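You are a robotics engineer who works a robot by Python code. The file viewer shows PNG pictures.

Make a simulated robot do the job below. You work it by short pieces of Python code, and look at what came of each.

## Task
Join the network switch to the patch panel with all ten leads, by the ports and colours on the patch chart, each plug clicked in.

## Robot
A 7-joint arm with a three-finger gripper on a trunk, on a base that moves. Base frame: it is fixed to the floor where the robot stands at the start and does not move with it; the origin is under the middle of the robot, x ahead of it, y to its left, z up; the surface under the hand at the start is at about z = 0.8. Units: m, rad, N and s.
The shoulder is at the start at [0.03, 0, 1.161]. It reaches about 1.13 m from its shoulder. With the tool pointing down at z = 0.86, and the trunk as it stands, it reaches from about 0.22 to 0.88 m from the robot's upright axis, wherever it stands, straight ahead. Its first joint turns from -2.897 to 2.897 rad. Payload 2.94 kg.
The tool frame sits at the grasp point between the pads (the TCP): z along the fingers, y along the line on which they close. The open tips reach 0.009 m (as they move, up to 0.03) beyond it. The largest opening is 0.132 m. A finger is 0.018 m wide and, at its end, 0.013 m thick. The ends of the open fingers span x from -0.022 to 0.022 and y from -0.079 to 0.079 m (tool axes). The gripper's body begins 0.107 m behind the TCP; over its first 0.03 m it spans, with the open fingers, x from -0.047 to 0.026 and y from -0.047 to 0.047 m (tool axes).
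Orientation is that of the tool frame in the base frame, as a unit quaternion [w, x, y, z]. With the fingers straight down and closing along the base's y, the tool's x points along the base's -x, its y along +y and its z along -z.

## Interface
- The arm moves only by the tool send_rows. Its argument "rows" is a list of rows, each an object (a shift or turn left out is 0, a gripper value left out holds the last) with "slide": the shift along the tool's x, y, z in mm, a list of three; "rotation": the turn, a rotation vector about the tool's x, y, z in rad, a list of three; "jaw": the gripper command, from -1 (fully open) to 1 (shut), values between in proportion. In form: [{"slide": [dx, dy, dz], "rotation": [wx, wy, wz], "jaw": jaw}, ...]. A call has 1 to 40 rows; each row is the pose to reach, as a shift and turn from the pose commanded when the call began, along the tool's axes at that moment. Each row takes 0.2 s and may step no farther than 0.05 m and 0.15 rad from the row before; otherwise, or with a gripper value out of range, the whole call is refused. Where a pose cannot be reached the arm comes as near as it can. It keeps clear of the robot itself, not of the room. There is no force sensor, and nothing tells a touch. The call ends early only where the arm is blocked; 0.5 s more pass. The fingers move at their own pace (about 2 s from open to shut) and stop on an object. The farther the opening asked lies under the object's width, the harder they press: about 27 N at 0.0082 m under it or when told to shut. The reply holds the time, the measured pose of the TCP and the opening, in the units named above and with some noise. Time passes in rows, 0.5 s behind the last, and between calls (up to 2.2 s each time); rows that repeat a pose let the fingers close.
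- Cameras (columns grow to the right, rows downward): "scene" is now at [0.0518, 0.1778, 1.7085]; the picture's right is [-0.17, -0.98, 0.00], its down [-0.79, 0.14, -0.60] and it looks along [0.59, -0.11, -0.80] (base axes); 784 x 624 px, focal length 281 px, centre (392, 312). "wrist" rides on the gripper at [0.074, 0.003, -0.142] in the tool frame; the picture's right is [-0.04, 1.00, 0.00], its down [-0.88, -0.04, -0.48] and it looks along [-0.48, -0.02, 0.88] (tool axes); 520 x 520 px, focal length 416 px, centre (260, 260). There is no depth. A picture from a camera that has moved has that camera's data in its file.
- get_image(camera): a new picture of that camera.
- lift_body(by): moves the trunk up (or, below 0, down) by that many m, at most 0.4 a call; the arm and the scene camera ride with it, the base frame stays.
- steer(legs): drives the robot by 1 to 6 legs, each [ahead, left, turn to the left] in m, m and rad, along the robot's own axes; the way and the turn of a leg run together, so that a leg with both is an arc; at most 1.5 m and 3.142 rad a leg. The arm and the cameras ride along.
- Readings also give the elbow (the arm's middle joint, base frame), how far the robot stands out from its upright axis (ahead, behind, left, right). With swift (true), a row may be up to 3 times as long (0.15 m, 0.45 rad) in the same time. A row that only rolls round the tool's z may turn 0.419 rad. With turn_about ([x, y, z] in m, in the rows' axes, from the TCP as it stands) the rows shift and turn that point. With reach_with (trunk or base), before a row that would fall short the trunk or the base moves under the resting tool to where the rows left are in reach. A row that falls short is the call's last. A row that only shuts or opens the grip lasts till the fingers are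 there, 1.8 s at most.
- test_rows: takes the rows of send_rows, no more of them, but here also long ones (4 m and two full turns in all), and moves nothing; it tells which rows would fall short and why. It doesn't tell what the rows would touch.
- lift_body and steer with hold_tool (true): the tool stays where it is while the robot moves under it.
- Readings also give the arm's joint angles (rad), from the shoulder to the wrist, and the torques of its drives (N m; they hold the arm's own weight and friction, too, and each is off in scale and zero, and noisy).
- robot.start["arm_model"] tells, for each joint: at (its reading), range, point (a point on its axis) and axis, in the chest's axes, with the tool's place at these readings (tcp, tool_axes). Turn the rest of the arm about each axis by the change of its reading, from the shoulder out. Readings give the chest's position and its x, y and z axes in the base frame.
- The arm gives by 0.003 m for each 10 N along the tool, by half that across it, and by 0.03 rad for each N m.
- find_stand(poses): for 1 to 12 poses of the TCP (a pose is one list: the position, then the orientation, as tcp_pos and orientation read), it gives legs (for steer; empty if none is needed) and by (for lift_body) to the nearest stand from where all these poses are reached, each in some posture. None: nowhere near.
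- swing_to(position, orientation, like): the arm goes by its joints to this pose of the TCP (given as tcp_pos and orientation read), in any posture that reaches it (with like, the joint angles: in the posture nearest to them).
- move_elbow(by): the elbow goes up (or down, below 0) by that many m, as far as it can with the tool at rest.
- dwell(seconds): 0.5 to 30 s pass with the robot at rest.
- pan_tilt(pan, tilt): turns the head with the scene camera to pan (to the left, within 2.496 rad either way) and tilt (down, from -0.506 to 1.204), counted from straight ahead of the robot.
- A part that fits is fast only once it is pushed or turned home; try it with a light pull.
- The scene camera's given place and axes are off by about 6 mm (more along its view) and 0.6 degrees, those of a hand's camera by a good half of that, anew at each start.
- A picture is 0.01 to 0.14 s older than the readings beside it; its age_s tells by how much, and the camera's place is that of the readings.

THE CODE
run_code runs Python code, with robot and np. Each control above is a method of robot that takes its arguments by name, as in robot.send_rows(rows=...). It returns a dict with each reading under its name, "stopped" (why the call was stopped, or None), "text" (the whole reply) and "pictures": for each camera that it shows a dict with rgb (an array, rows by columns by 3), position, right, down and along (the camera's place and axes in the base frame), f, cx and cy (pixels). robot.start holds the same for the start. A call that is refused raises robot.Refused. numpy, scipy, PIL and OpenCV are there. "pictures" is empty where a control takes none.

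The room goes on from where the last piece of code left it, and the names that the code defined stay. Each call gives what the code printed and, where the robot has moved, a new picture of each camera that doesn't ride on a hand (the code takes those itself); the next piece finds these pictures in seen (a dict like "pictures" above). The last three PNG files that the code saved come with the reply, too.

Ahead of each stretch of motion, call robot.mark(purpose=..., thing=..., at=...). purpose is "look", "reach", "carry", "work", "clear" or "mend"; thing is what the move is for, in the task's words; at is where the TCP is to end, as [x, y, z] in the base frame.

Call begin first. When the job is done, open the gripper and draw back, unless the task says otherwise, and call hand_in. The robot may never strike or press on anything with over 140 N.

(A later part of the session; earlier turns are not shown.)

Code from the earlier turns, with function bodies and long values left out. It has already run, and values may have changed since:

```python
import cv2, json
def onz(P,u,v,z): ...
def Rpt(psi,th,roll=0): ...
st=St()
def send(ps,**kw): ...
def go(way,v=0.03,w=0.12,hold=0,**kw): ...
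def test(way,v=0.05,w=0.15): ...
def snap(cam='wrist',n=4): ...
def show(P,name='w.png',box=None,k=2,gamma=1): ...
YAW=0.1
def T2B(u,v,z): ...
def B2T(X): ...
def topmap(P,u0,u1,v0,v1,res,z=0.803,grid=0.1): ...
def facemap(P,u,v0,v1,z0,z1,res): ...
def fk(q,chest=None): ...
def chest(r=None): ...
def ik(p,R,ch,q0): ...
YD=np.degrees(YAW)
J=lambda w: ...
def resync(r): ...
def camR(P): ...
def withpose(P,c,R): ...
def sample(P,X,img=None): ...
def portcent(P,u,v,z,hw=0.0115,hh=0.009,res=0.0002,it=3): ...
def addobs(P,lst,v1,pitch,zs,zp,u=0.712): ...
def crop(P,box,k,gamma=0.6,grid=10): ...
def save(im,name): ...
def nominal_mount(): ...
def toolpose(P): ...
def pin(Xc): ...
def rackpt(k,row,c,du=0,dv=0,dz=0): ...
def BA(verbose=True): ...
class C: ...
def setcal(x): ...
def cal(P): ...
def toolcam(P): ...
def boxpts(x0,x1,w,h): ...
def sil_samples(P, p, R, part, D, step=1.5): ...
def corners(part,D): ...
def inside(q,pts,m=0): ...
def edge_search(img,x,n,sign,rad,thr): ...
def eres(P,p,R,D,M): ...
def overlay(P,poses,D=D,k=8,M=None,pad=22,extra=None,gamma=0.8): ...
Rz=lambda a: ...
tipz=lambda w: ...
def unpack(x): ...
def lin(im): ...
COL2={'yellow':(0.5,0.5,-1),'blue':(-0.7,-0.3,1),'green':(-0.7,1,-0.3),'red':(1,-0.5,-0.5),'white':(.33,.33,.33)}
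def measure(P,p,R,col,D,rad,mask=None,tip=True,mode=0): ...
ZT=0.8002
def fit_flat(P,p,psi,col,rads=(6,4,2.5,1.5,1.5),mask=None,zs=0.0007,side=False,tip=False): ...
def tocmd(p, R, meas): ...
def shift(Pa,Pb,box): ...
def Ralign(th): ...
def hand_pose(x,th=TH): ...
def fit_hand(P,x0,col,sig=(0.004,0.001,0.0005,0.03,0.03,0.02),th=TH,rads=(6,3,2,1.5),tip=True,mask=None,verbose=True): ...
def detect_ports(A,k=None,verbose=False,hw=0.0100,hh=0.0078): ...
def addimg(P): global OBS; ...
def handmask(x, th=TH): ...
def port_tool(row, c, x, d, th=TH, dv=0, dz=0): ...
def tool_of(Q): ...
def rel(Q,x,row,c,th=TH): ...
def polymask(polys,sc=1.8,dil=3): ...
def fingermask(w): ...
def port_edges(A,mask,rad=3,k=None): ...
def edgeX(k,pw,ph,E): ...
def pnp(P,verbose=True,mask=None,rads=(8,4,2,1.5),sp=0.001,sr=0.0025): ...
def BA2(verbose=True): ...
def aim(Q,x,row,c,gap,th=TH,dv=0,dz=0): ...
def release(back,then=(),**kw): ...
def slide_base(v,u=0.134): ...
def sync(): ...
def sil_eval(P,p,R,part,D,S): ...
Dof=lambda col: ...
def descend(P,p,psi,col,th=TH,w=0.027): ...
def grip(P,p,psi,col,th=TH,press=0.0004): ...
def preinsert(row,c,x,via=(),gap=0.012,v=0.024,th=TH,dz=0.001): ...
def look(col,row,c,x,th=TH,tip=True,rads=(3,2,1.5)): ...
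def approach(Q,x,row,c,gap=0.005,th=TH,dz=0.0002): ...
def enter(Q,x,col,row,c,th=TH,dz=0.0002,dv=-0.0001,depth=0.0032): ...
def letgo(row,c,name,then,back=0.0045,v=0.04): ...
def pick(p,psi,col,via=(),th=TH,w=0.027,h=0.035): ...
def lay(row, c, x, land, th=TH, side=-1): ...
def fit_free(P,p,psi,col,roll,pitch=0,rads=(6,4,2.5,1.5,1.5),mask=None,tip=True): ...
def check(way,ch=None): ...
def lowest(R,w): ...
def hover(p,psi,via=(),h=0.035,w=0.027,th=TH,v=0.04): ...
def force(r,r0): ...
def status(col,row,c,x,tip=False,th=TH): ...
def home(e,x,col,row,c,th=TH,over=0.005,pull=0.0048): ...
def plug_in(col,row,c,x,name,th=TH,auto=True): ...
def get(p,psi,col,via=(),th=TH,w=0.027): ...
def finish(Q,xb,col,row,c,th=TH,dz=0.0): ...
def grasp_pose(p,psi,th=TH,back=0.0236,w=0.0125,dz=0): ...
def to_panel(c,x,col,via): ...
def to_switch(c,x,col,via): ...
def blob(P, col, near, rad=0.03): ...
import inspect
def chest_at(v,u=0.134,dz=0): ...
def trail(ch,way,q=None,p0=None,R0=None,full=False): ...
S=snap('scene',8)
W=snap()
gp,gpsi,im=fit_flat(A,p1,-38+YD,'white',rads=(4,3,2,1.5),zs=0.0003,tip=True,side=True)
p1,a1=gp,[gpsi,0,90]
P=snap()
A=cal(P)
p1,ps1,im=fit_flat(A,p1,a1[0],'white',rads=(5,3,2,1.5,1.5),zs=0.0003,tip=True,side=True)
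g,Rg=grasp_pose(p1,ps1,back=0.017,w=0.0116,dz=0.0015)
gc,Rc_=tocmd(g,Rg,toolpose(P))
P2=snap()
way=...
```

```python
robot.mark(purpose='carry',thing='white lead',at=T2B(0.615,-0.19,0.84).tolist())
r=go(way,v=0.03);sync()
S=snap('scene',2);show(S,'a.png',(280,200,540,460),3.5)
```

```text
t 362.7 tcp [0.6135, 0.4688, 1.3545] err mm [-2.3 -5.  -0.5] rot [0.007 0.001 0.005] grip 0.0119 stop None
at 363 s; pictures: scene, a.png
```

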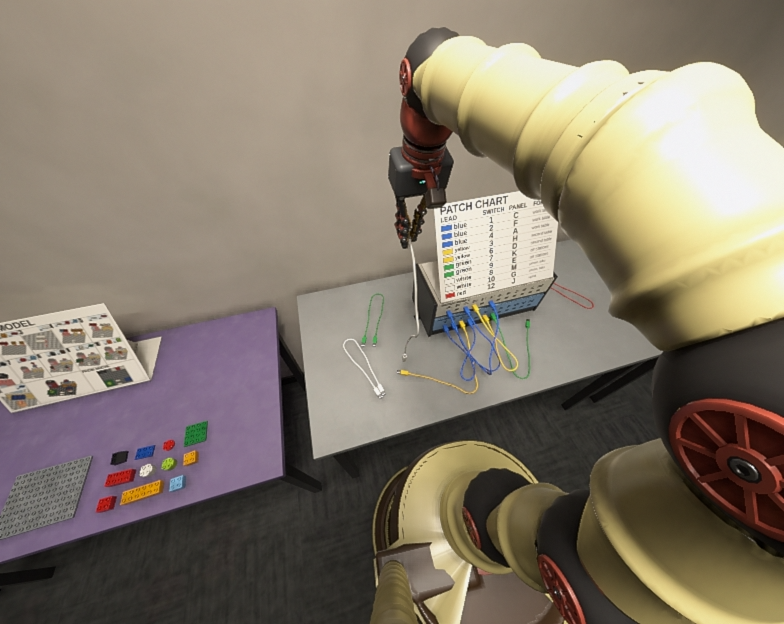

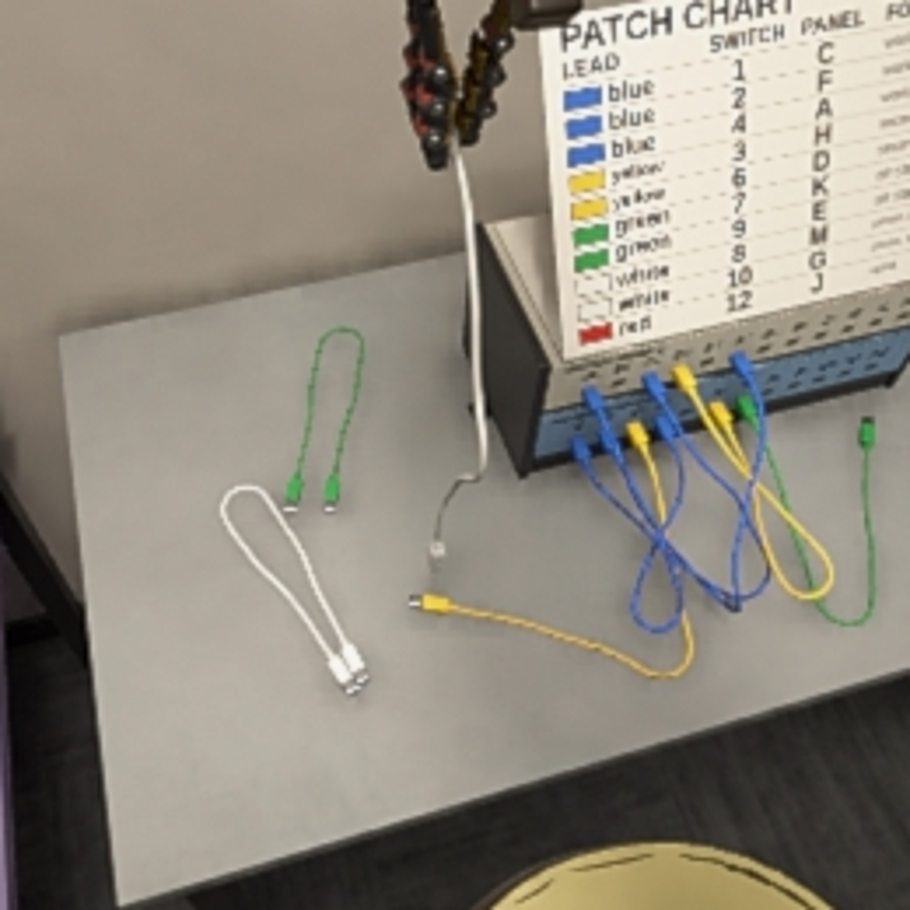

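```python
print(B2T(onz(S,405,356,0.95)))
r=slide_base(0.06)
Rr=Rpt(YD,12,-55)
way=[(T2B(0.662,-0.02,1.345),Rpt(YD,12,-8),None,0.018),(T2B(0.672,-0.20,1.30),Rpt(YD,12,-38),None,0.02),(T2B(0.68,-0.295,1.27),Rr,None,0.013)]
pt=T2B(0.615,-0.19,ZT-lowest(Rr,0.024)+0.002)
w2=[(T2B(0.68,-0.30,1.20),Rr,None,0.015),(T2B(0.655,-0.26,1.08),Rr),(T2B(0.625,-0.21,0.93),Rr)]
test(way+w2+[(pt,Rr)]);check(way+w2+[(pt,Rr)])
```

```text
[0.58523499 0.41965934 0.95      ]
tcp T [0.6553 0.0648 1.3545] base [0.125, 0.0716, -0.009] chest [0.1285, 0.0754, 1.1682] [0.546, 0.294, 0.275, 0.271] stop None
every row is in reach
[0.66 0.05 1.35] [-0.1  -0.19  0.3   1.54 -0.02  1.28 -0.01] 0.0 0.0 elbow [0.19 0.06 1.61] wrist [0.6  0.05 1.61]
[0.66 0.03 1.35] [-0.07 -0.18  0.3   1.54 -0.05  1.28 -0.03] 0.0 0.0 elbow [0.19 0.06 1.61] wrist [0.6  0.04 1.61]
[0.66 0.01 1.35] [-0.05 -0.18  0.3   1.54 -0.07  1.27 -0.05] 0.0 0.0 elbow [0.19 0.06 1.61] wrist [0.6  0.03 1.61]
[ 0.66 -0.    1.35] [-0.03 -0.18  0.31  1.54 -0.1   1.26 -0.07] 0.0 0.0 elbow [0.19 0.06 1.61] wrist [0.61 0.02 1.61]
[ 0.66 -0.02  1.34] [-0.01 -0.18  0.31  1.54 -0.13  1.24 -0.08] 0.0 0.0 elbow [0.19 0.06 1.61] wrist [0.61 0.02 1.6 ]
[ 0.66 -0.04  1.34] [-0.   -0.18  0.32  1.55 -0.18  1.22 -0.08] 0.0 0.0 elbow [0.19 0.05 1.6 ] wrist [0.61 0.01 1.6 ]
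[ 0.66 -0.06  1.33] [ 0.01 -0.18  0.33  1.56 -0.24  1.2  -0.08] 0.0 0.0 elbow [0.2  0.05 1.6 ] wrist [0.61 0.01 1.59]
[ 0.67 -0.08  1.33] [ 0.02 -0.18  0.34  1.57 -0.3   1.17 -0.08] 0.0 0.0 elbow [0.2  0.05 1.6 ] wrist [0.61 0.   1.58]
[ 0.67 -0.1   1.33] [ 0.03 -0.18  0.35  1.58 -0.36  1.15 -0.07] 0.0 0.0 elbow [0.2  0.05 1.6 ] wrist [ 0.61 -0.    1.57]
[ 0.67 -0.12  1.32] [ 0.04 -0.18  0.36  1.59 -0.42  1.12 -0.06] 0.0 0.0 elbow [0.2  0.05 1.6 ] wrist [ 0.61 -0.01  1.56]
[ 0.67 -0.14  1.32] [ 0.06 -0.18  0.38  1.6  -0.48  1.09 -0.04] 0.0 0.0 elbow [0.21 0.05 1.6 ] wrist [ 0.61 -0.02  1.55]
[ 0.67 -0.15  1.31] [ 0.07 -0.18  0.39  1.61 -0.54  1.06 -0.02] 0.0 0.0 elbow [0.21 0.05 1.6 ] wrist [ 0.61 -0.02  1.54]
[ 0.67 -0.17  1.31] [ 0.08 -0.17  0.41  1.61 -0.61  1.03 -0.  ] 0.0 0.0 elbow [0.21 0.05 1.6 ] wrist [ 0.61 -0.03  1.53]
[ 0.67 -0.19  1.3 ] [ 0.1  -0.17  0.42  1.62 -0.68  1.    0.03] 0.0 0.0 elbow [0.22 0.05 1.6 ] wrist [ 0.62 -0.04  1.51]
[ 0.67 -0.21  1.3 ] [ 0.11 -0.17  0.44  1.63 -0.74  0.98  0.06] 0.0 0.0 elbow [0.22 0.05 1.59] wrist [ 0.62 -0.04  1.5 ]
[ 0.67 -0.22  1.29] [ 0.12 -0.17  0.46  1.63 -0.8   0.96  0.08] 0.0 0.0 elbow [0.23 0.04 1.59] wrist [ 0.62 -0.05  1.49]
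[ 0.67 -0.23  1.29] [ 0.13 -0.17  0.47  1.63 -0.85  0.94  0.11] 0.0 0.0 elbow [0.23 0.04 1.59] wrist [ 0.62 -0.05  1.48]
[ 0.68 -0.24  1.29] [ 0.14 -0.16  0.49  1.64 -0.91  0.92  0.15] 0.0 0.0 elbow [0.23 0.04 1.59] wrist [ 0.62 -0.06  1.47]
[ 0.68 -0.26  1.28] [ 0.15 -0.16  0.51  1.64 -0.97  0.91  0.18] 0.0 0.0 elbow [0.24 0.04 1.59] wrist [ 0.62 -0.06  1.46]
[ 0.68 -0.27  1.28] [ 0.16 -0.15  0.52  1.64 -1.03  0.9   0.22] 0.0 0.0 elbow [0.24 0.04 1.58] wrist [ 0.62 -0.07  1.45]
[ 0.68 -0.28  1.27] [ 0.17 -0.15  0.54  1.63 -1.09  0.89  0.26] 0.0 0.0 elbow [0.25 0.03 1.58] wrist [ 0.62 -0.07  1.44]
[ 0.68 -0.29  1.27] [ 0.18 -0.14  0.57  1.63 -1.16  0.88  0.3 ] 0.0 0.0 elbow [0.25 0.03 1.58] wrist [ 0.62 -0.08  1.42]
[ 0.68 -0.3   1.26] [ 0.19 -0.14  0.59  1.63 -1.19  0.87  0.34] 0.0 0.0 elbow [0.26 0.03 1.57] wrist [ 0.62 -0.08  1.41]
[ 0.68 -0.3   1.25] [ 0.19 -0.14  0.61  1.64 -1.22  0.85  0.38] 0.0 0.0 elbow [0.26 0.03 1.57] wrist [ 0.62 -0.08  1.4 ]
[ 0.68 -0.3   1.23] [ 0.19 -0.13  0.63  1.64 -1.24  0.84  0.41] 0.0 0.0 elbow [0.27 0.03 1.57] wrist [ 0.62 -0.08  1.38]
[ 0.68 -0.3   1.22] [ 0.19 -0.13  0.65  1.65 -1.27  0.83  0.45] 0.0 0.0 elbow [0.28 0.02 1.56] wrist [ 0.62 -0.08  1.37]
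[ 0.68 -0.3   1.2 ] [ 0.19 -0.12  0.67  1.65 -1.29  0.82  0.49] 0.0 0.0 elbow [0.28 0.02 1.56] wrist [ 0.62 -0.09  1.35]
[ 0.67 -0.28  1.14] [ 0.16 -0.13  0.79  1.68 -1.41  0.82  0.69] 0.0 0.0 elbow [0.3  0.02 1.54] wrist [ 0.61 -0.06  1.29]
[ 0.65 -0.25  1.06] [ 0.11 -0.12  0.92  1.69 -1.52  0.83  0.9 ] 0.0 0.0 elbow [0.32 0.02 1.52] wrist [ 0.6  -0.04  1.21]
[ 0.64 -0.23  0.99] [ 0.07 -0.08  1.05  1.66 -1.61  0.85  1.1 ] 0.0 0.0 elbow [0.35 0.03 1.48] wrist [ 0.58 -0.02  1.14]
[ 0.62 -0.21  0.92] [ 0.02  0.01  1.17  1.6  -1.68  0.89  1.28] 0.0 0.0 elbow [0.38 0.03 1.44] wrist [0.57 0.01 1.07]
[ 0.62 -0.19  0.84] [-0.02  0.15  1.27  1.48 -1.74  0.91  1.43] 0.0 0.0 elbow [0.42 0.04 1.38] wrist [0.56 0.02 0.99]
at 367 s; pictures: scene
```

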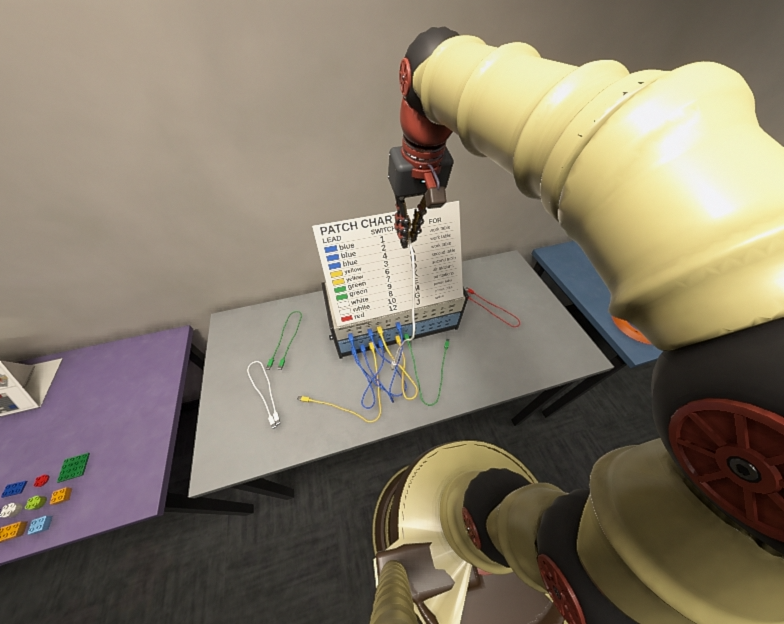

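```python
r=go(way,v=0.03);sync()
S=snap('scene',1);show(S,'a.png',(380,220,620,440),4)
```

```text
t 372.7 tcp [0.7076, -0.2256, 1.2678] err mm [ 1.5  0.  -2.2] rot [ 0.007 -0.     0.   ] grip 0.0119 stop None
at 373 s; pictures: scene, a.png
```

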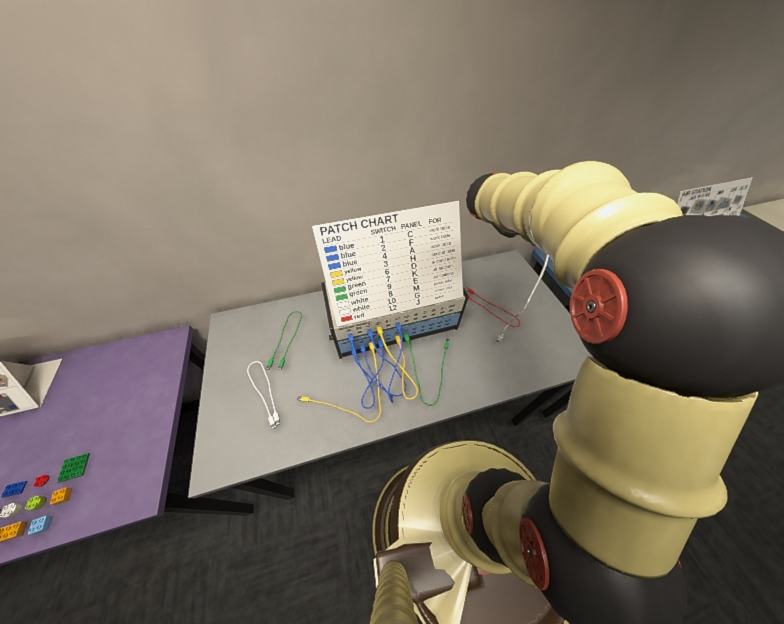

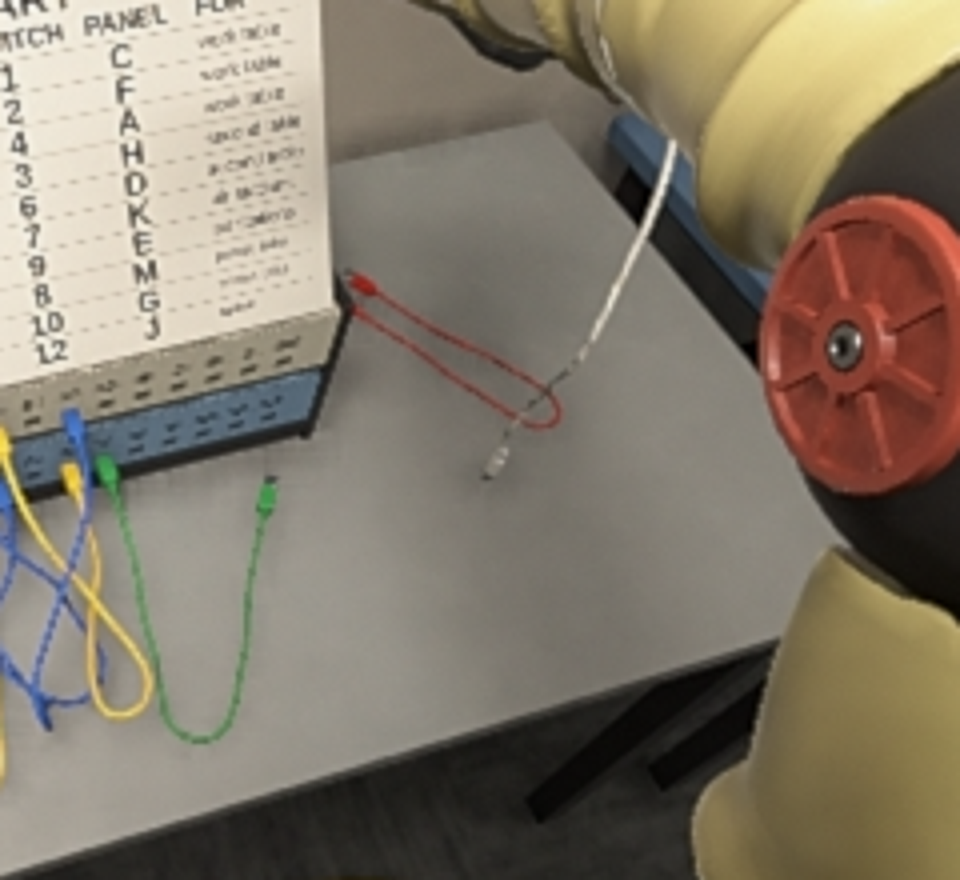

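```python
print(B2T(onz(S,501.5,339.5,0.86)))
r=go(w2,v=0.024);sync()
P=snap(n=2);show(P,'a.png',k=1.6)
```

```text
[ 0.59453349 -0.28789683  0.86      ]
t 379.0 tcp [0.6413, -0.1457, 0.9306] err mm [-1.5  0.9  0.6] rot [-0.005  0.004  0.001] grip 0.0119 stop None
at 379 s; pictures: scene, a.png
```

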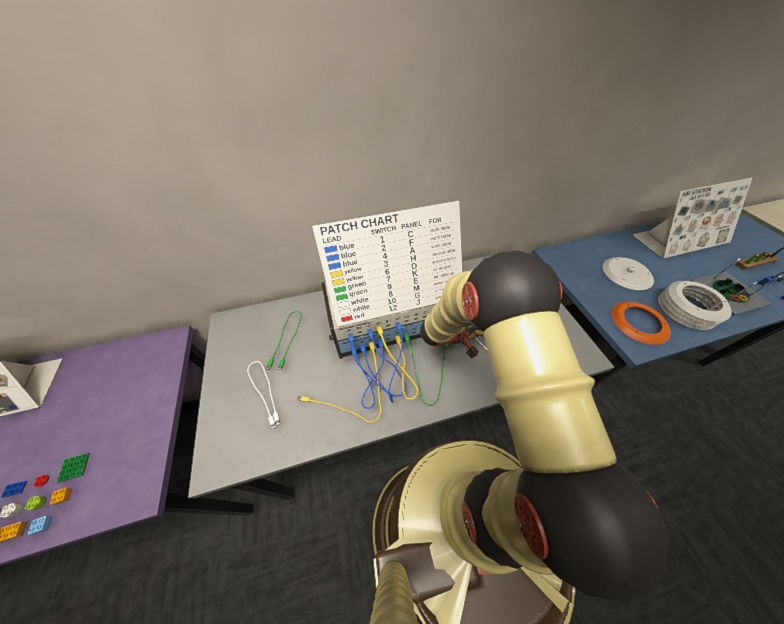

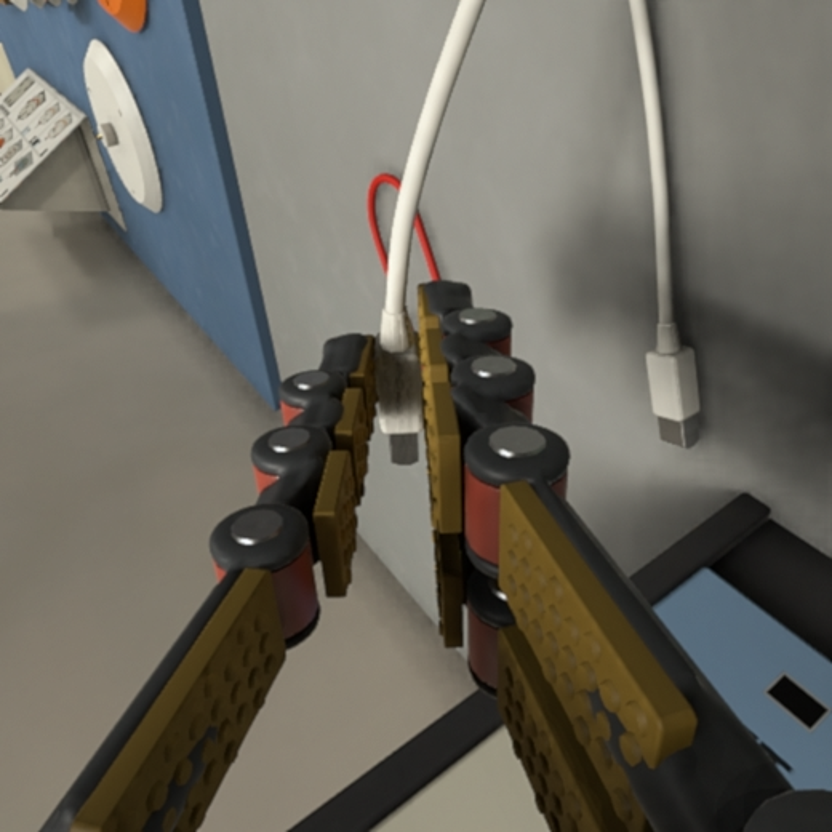

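```python
P=snap();A=cal(P);p2=onz(A,676/1.6,412/1.6,0.81);print(B2T(p2),B2T(onz(A,665/1.6,250/1.6,0.803)),B2T(onz(A,638/1.6,10/1.6,0.803)))
ims=[]
for ro in (0,90):
    pf,af,im=fit_free(A,p2,20+YD,'white',ro,rads=(6,4,3,2,1.5));ims.append(im)
save(np.hstack(ims),'a.png');save(topmap(A,0.45,0.75,-0.45,-0.1,0.0005,z=0.806,grid=0.05),'b.png')
```

```text
[ 0.68594006 -0.2104424   0.81      ] [ 0.63278563 -0.23392458  0.803     ] [ 0.56457456 -0.26048053  0.803     ]
free fit T [ 0.6891 -0.2117  0.8072] psiT,pitch,roll [21.5 -0.3 12. ] rms 0.32 n 126
free fit T [ 0.6874 -0.2118  0.8076] psiT,pitch,roll [16.6  5.2 84.3] rms 0.33 n 109
at 379 s; pictures: a.png, b.png
```

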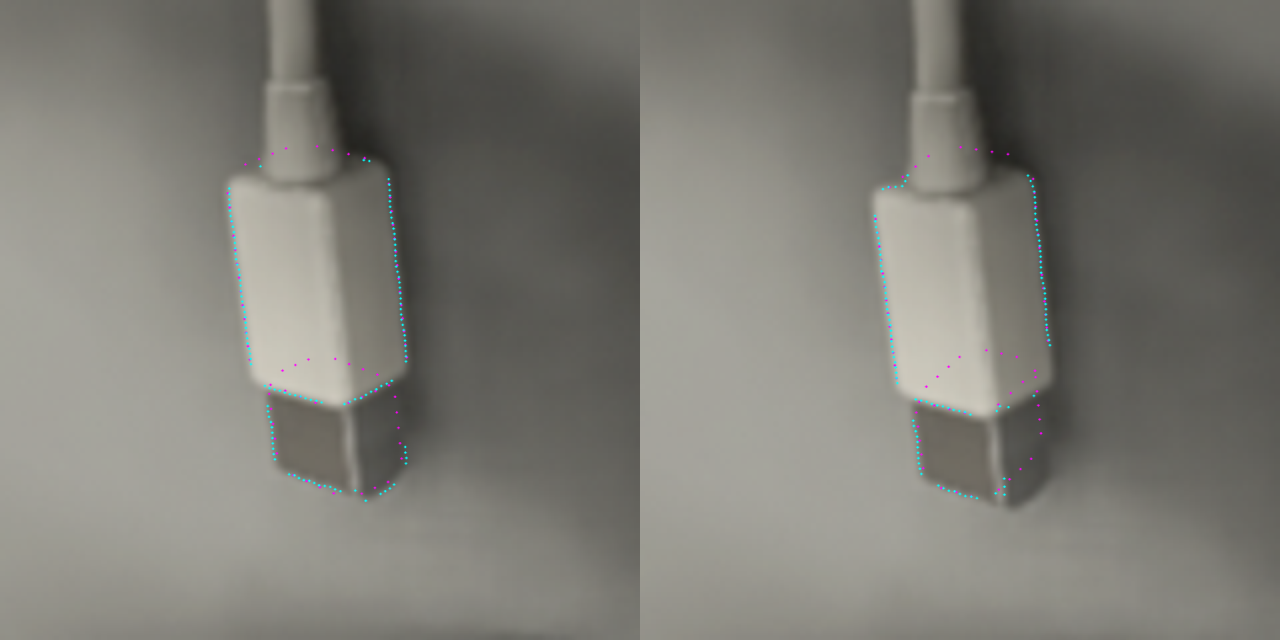

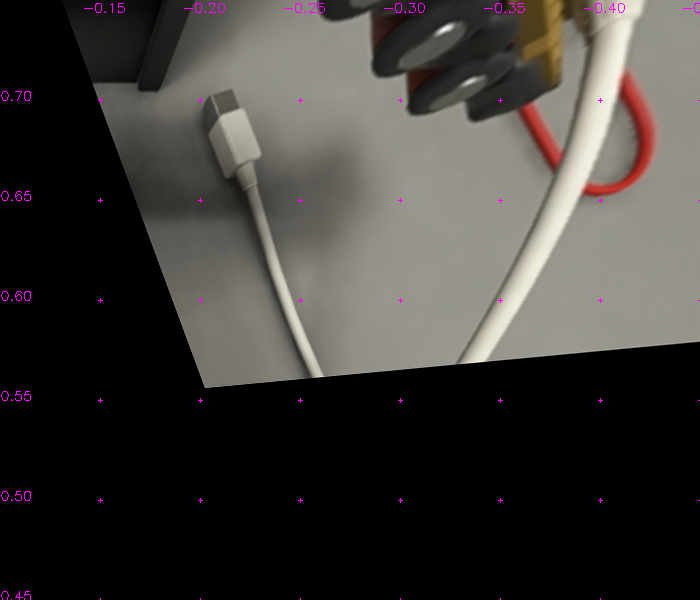

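```python
pt=T2B(0.60,-0.155,ZT-lowest(Rr,0.024)+0.002)
r=go([(pt+[0,0,0.035],Rr),(pt,Rr,None,0.012)],v=0.022)
P0=snap(n=2)
r=send([(pt,Rr,J(0.024))]*4)
robot.mark(purpose='reach',thing='white lead',at=T2B(0.605,-0.18,0.83).tolist())
r=go([(pt-Rr[:,2]*0.02+[0,0,0.004],Rr,J(0.027),0.008),(T2B(0.59,-0.155,0.89),Rpt(YD+2,12,-22)),(T2B(0.59,-0.18,0.895),Rpt(YD+5,12))],v=0.02,w=0.14);sync()
P=snap();A=cal(P);save(np.hstack([cv2.resize(p['rgb'],(780,780)) for p in(P0,P)]),'a.png');save(topmap(A,0.50,0.75,-0.36,-0.02,0.0004,z=0.806,grid=0.05),'b.png')
```

```text
t 381.2 tcp [0.615, -0.0961, 0.8425] err mm [ 2.5 -1.8  1. ] rot [ 0.    -0.006  0.   ] grip 0.0119 stop None
t 382.6 tcp [0.6153, -0.0959, 0.8426] err mm [ 2.8 -1.6  1.1] rot [-0.002 -0.003  0.001] grip 0.0242 stop None
t 388.2 tcp [0.6079, -0.1226, 0.8946] err mm [ 2.9 -2.4 -0.4] rot [-0.001 -0.002 -0.002] grip 0.0272 stop None
at 388 s; pictures: scene, a.png, b.png
```

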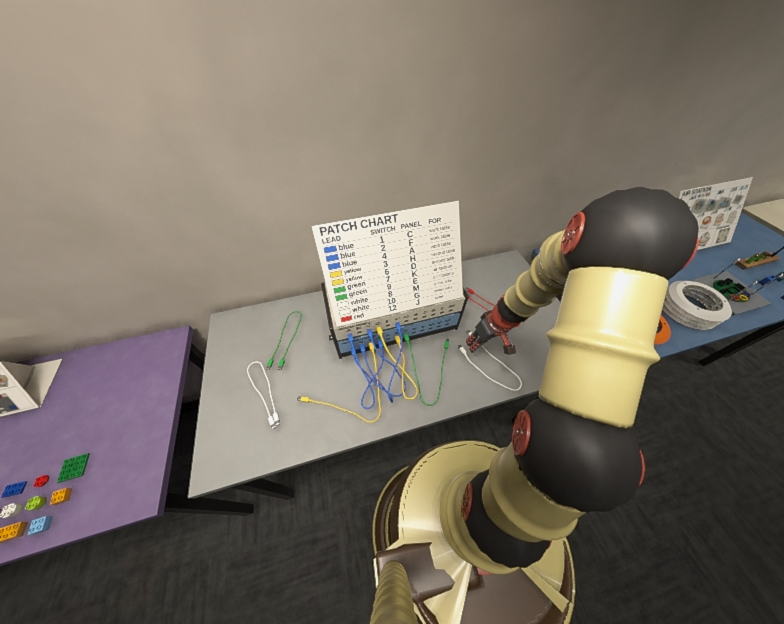

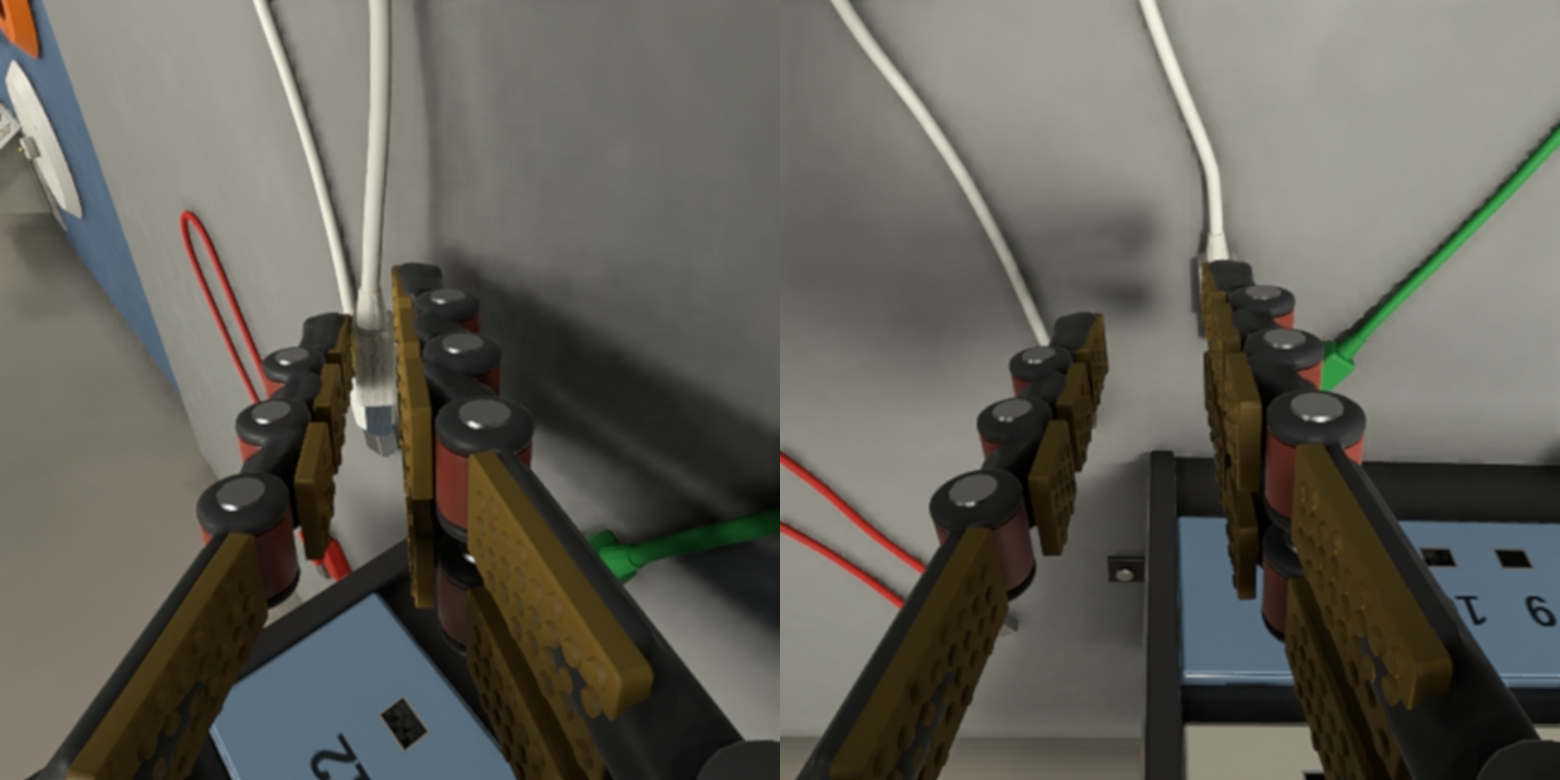

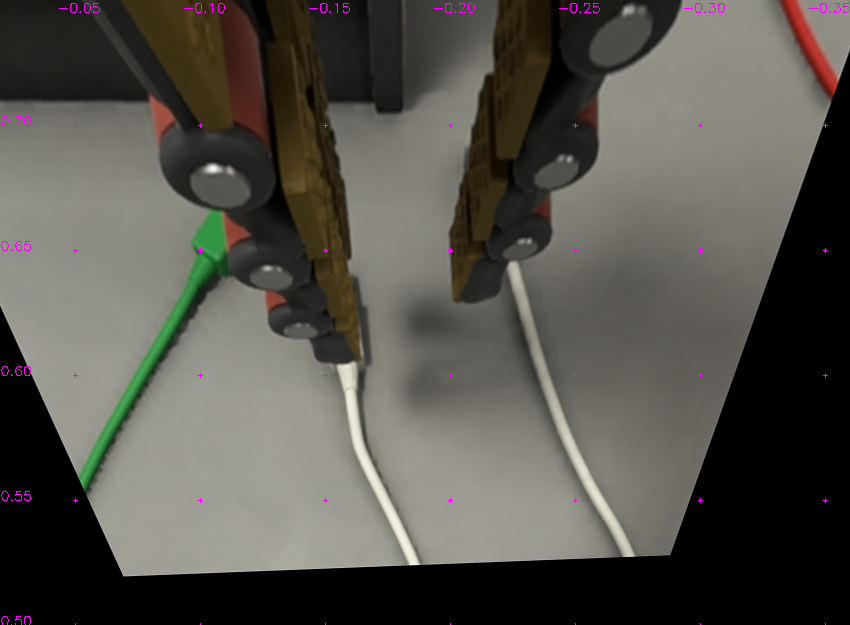

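```python
P,gp,gpsi,im0=pick(T2B(0.631,-0.154,0.806),8+YD,'white')
pf,af,imf=fit_free(cal(P),gp,gpsi,'white',0,rads=(2,1.5))
save(np.hstack([im0,imf]),'a.png')
```

```text
t 389.2 tcp [0.6132, -0.0961, 0.8685] err mm [-1.5  1.1  1.6] rot [-0.001  0.001  0.002] grip 0.0272 stop None
flat fit T [ 0.6299 -0.1554  0.806 ] psiT 7.5 rms 0.31 n 141
free fit T [ 0.6297 -0.1554  0.806 ] psiT,pitch,roll [ 7.4  1.8 -0.8] rms 0.28 n 141
at 389 s; pictures: scene, a.png
```

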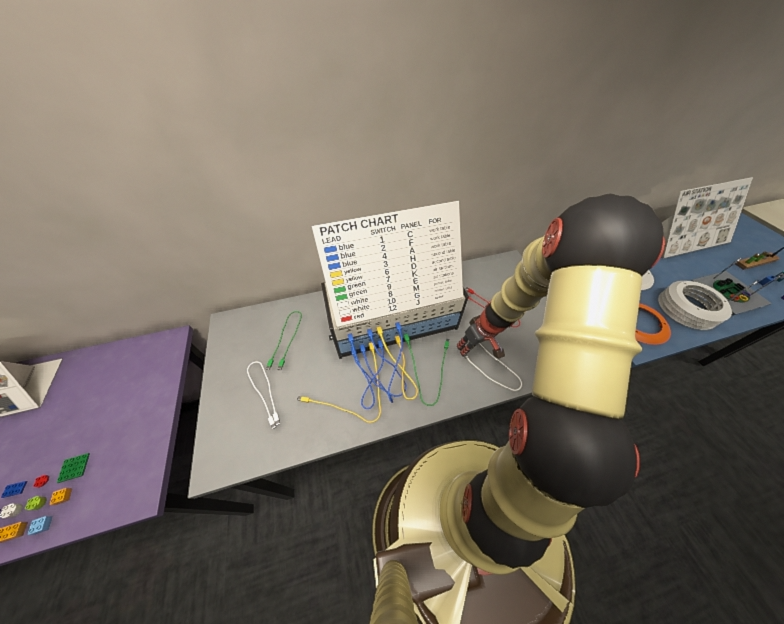

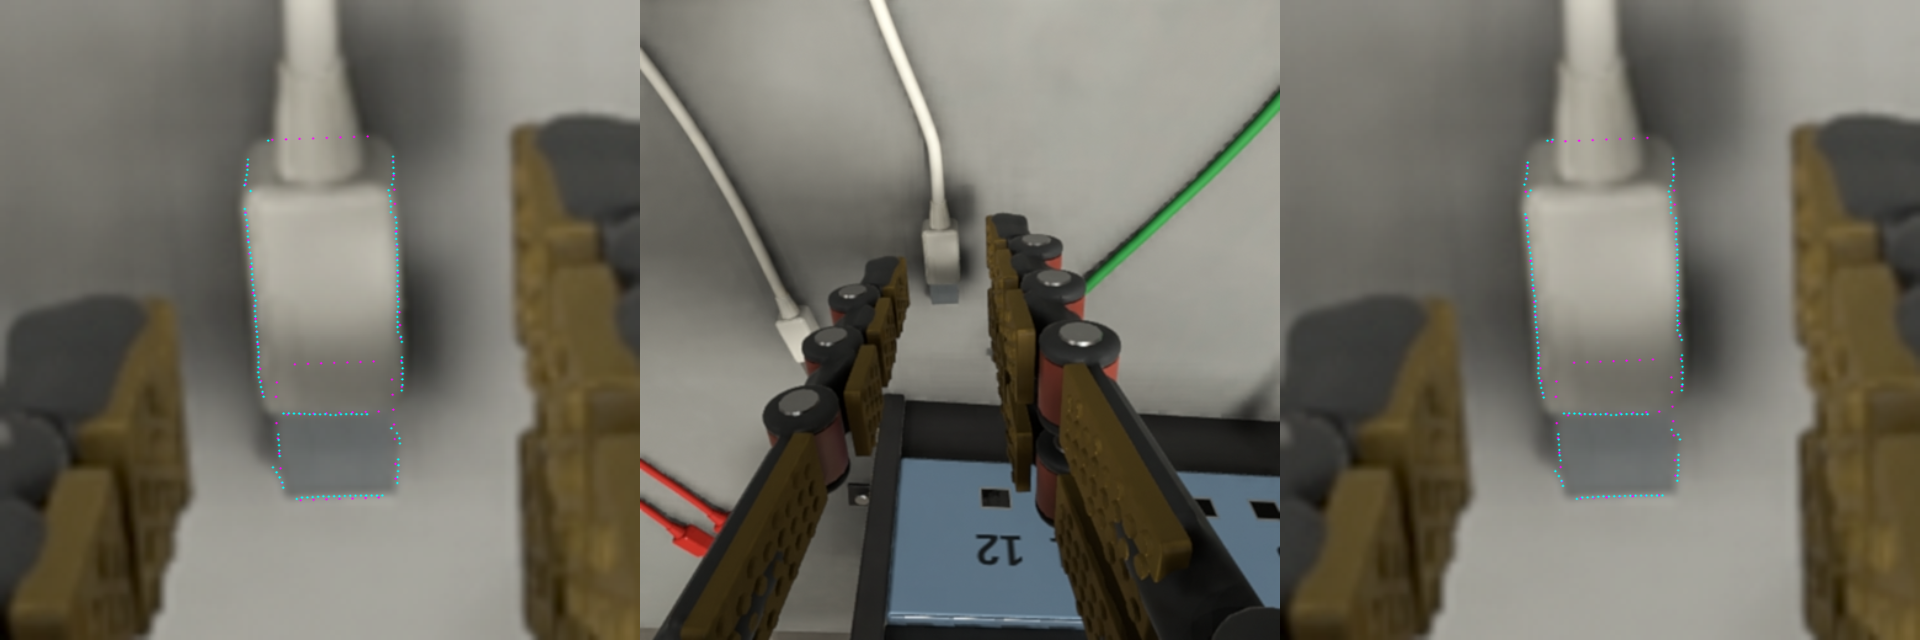

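```python
P,gp,gpsi,im2=descend(P,gp,gpsi,'white')
P,xh,im=grip(P,gp,gpsi,'white')
save(np.hstack([im2,im]),'a.png');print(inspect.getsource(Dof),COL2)
```

```text
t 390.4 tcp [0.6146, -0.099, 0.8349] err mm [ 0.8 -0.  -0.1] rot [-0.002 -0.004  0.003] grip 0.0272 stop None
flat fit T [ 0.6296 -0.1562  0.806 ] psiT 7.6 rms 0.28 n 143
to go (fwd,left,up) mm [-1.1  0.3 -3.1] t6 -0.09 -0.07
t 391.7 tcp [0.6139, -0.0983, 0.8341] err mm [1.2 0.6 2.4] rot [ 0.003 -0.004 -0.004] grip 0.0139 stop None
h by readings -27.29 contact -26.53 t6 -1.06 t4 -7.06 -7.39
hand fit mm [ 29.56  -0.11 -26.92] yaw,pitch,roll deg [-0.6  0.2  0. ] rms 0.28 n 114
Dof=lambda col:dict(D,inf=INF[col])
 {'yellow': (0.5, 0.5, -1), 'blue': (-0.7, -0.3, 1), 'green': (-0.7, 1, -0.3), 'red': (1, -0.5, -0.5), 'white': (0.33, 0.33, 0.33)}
at 392 s; pictures: scene, a.png
```

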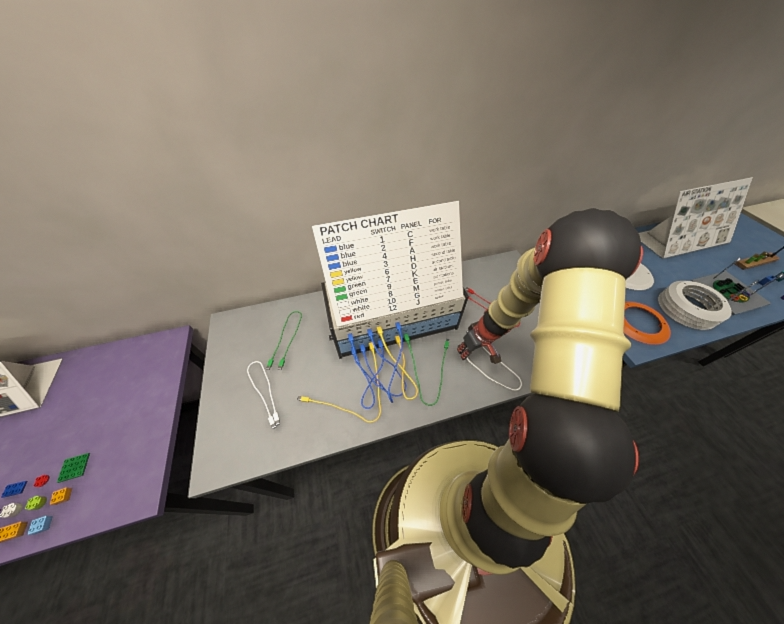

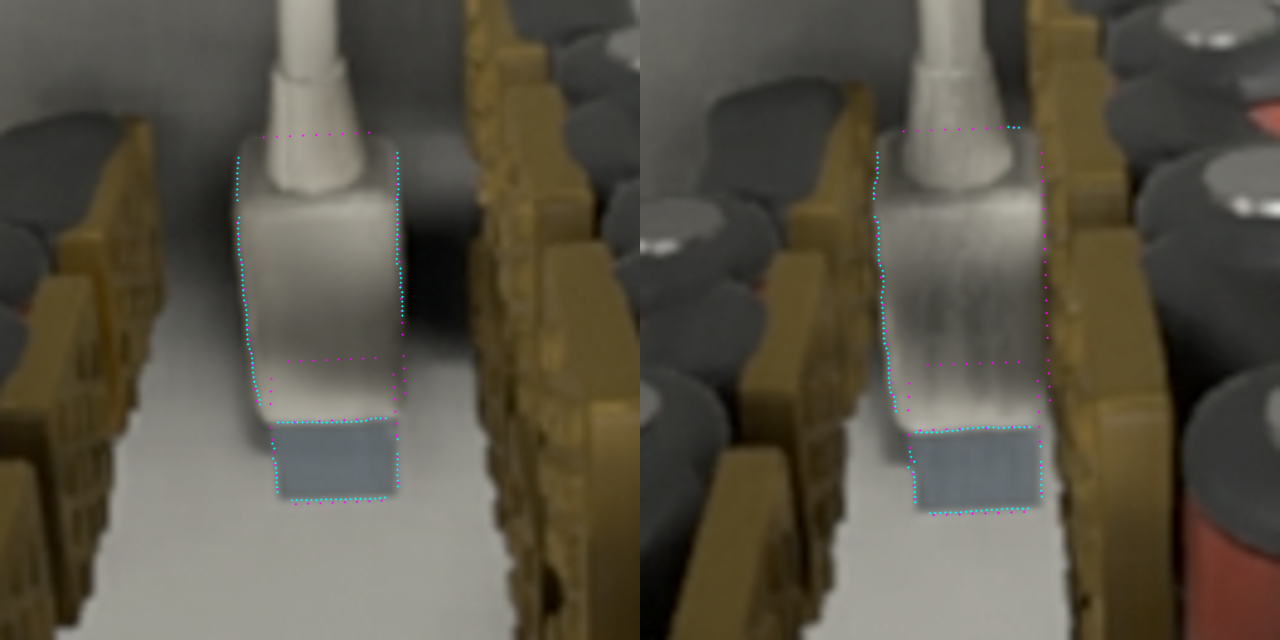

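```python
to_switch(10,xh,'white',[(T2B(0.625,-0.11,0.915),Rpt(YD+3,12))])
ok,Q,xc=plug_in('white',0,10,xh,'white plug into switch port 10',auto=False)
```

```text
t 394.1 tcp [0.6517, 0.0031, 0.9254] err mm [ 1.7 -0.8 -0.2] rot [ 0.002 -0.001  0.005] grip 0.0139 stop None
pnp [(0, 5), (0, 8), (0, 12), (1, 7), (1, 10), (1, 11), (1, 12)] n 136 / 139 corr [ 0.2  1.   0.1  0.7  2.3 -1. ] rms 0.25
hand fit mm [ 29.64  -0.08 -26.92] yaw,pitch,roll deg [-0.8  0.6 -0.1] rms 0.34 n 71
tip rel. port (in,left,up) mm [-21.39   1.61  38.9 ] yaw,pitch,roll [0.1 0.5 0.2]
t 396.3 tcp [0.6655, 0.0034, 0.8851] err mm [-2.4  0.3 -1.4] rot [-0.    -0.002 -0.005] grip 0.0139 stop None
pnp [(0, 8), (0, 10), (0, 12), (1, 10), (1, 11)] n 118 / 118 corr [ 0.9  1.   0.2  0.7 -0.5 -0.2] rms 0.35
hand fit mm [ 29.57  -0.18 -26.91] yaw,pitch,roll deg [-0.9  0.6 -0. ] rms 0.33 n 88
tip rel. port (in,left,up) mm [-5.85 -1.35  0.35] yaw,pitch,roll [-0.4 -0.3 -0.1]
STOP before entering
at 396 s; pictures: scene, a.png
```

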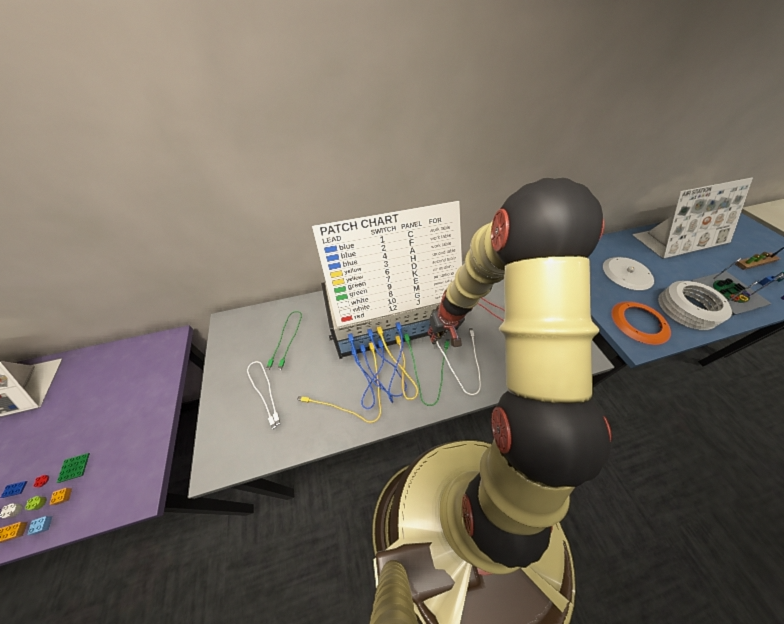

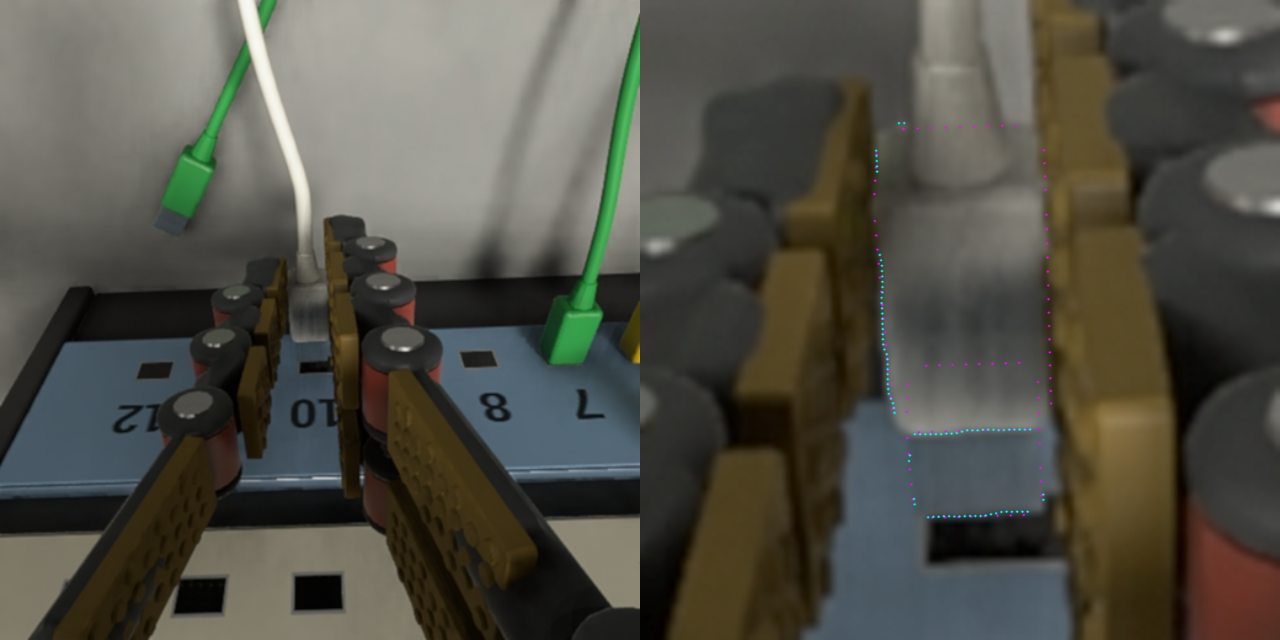

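```python
ok,Q,xc=finish(Q,C.xb,'white',0,10,dz=0.0002)
```

```text
t 397.4 tcp [0.6744, 0.0061, 0.8862] err mm [-2.8  0.9 -0.1] rot [-0.001  0.002 -0.005] grip 0.0139 stop None
tip rel. port (in,left,up) mm [ 2.45 -0.41  0.3 ] yaw,pitch,roll [-0.8  0.  -0. ]
   in+up 2.75 unslipped [ 2.39 -0.15  0.3 ] s 29.63 force N [4.  0.7 1.4]
t 398.6 tcp [0.6837, 0.0061, 0.8848] err mm [-6.5 -0.4 -1.5] rot [ 0.001  0.006 -0.005] grip 0.0139 stop None
tip rel. port (in,left,up) mm [11.71 -0.49  0.22] yaw,pitch,roll [-1.2 -0.2 -0. ]
   in+up 11.93 unslipped [11.73 -0.01  0.17] s 29.54 force N [14.5  0.8 -5. ]
t 399.4 tcp [0.6833, 0.0062, 0.8843] err mm [ 2.8  0.7 -2. ] rot [-0.    -0.008 -0.005] grip 0.0139 stop None
tip rel. port (in,left,up) mm [11.67 -0.41  0.37] yaw,pitch,roll [-0.9 -0.8 -0.2]
   in+up 12.04 unslipped [11.66 -0.02  0.18] s 29.58 force N [-7.   0.3  3. ]
HELD
at 399 s; pictures: scene, a.png
```

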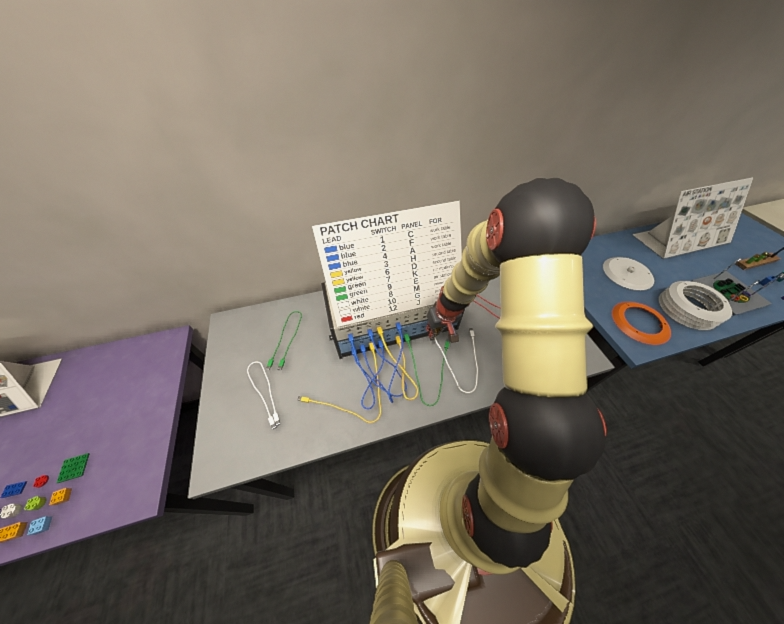

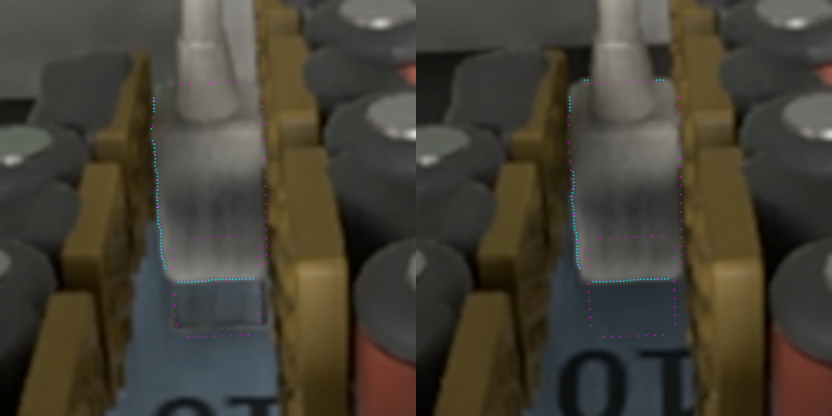

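```python
S=snap('scene',8);save(np.hstack([topmap(S,0.5,1.02,0.35,0.65,0.0006,z=0.806,grid=0.05),topmap(S,0.38,0.9,-0.42,0.12,0.0006,z=0.804,grid=0.05)]),'a.png')
gp,gpsi=T2B(0.735,0.484,0.806),160+YD
g,Rg=grasp_pose(gp,gpsi)
way=[(T2B(0.65,-0.058,1.0),None,None),(T2B(0.625,0.0,1.05),Rpt(YD+10,12),J(0.027)),(T2B(0.615,0.22,1.06),Rpt(YD+52,12)),(T2B(0.665,0.42,1.04),Rpt(YD+108,12)),(T2B(0.745,0.472,0.96),Rpt(YD+152,12)),(g+[0,0,0.075],Rg,None,0.02)]
test(way);check(way+[(g,Rg)])
```

```text
every row is in reach
[ 0.66 -0.06  0.96] [ 0.16  0.22  0.32  2.05  0.18  0.33 -0.44] 0.0 0.0 elbow [0.36 0.01 1.56] wrist [ 0.6  -0.06  1.22]
[ 0.64 -0.03  1.03] [ 0.11  0.09  0.27  2.12  0.15  0.46 -0.43] 0.0 0.0 elbow [0.3  0.03 1.59] wrist [ 0.58 -0.03  1.29]
[0.62 0.04 1.05] [-0.02  0.02  0.24  2.16  0.16  0.53 -0.52] 0.0 0.0 elbow [0.27 0.05 1.6 ] wrist [0.57 0.02 1.31]
[0.62 0.12 1.06] [-0.18  0.02  0.24  2.15  0.19  0.55 -0.64] 0.0 0.0 elbow [0.27 0.06 1.6 ] wrist [0.57 0.09 1.32]
[0.62 0.2  1.06] [-0.34  0.05  0.24  2.11  0.21  0.58 -0.76] 0.0 0.0 elbow [0.28 0.08 1.6 ] wrist [0.58 0.16 1.32]
[0.63 0.26 1.06] [-0.45  0.13  0.23  2.02  0.25  0.63 -0.96] 0.0 0.0 elbow [0.3  0.11 1.59] wrist [0.6  0.21 1.32]
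[0.64 0.32 1.05] [-0.53  0.23  0.22  1.89  0.27  0.7  -1.18] 0.0 0.0 elbow [0.34 0.13 1.57] wrist [0.63 0.27 1.31]
[0.66 0.38 1.04] [-0.6   0.35  0.19  1.75  0.27  0.79 -1.4 ] 0.0 0.0 elbow [0.37 0.17 1.55] wrist [0.66 0.33 1.31]
[0.68 0.43 1.03] [-0.65  0.49  0.17  1.59  0.27  0.89 -1.63] 0.0 0.0 elbow [0.4  0.2  1.52] wrist [0.7  0.38 1.29]
[0.71 0.45 1.  ] [-0.65  0.64  0.14  1.43  0.25  0.97 -1.9 ] 0.0 0.0 elbow [0.44 0.22 1.48] wrist [0.74 0.41 1.26]
[0.74 0.47 0.97] [-0.66  0.81  0.11  1.25  0.21  1.08 -2.15] 0.0 0.0 elbow [0.48 0.25 1.43] wrist [0.79 0.44 1.23]
[0.75 0.47 0.95] [-0.66  0.87  0.1   1.19  0.2   1.1  -2.24] 0.0 0.0 elbow [0.49 0.26 1.4 ] wrist [0.8  0.45 1.21]
[0.76 0.47 0.93] [-0.66  0.92  0.1   1.16  0.19  1.1  -2.29] 0.0 0.0 elbow [0.5  0.26 1.39] wrist [0.81 0.45 1.19]
[0.76 0.47 0.91] [-0.66  0.96  0.1   1.12  0.18  1.1  -2.33] 0.0 0.0 elbow [0.51 0.27 1.37] wrist [0.81 0.45 1.17]
[0.76 0.47 0.83] [-0.66  1.06  0.12  1.08  0.19  1.02 -2.36] 0.0 0.0 elbow [0.52 0.28 1.33] wrist [0.81 0.45 1.09]
at 399 s; pictures: scene, a.png
```

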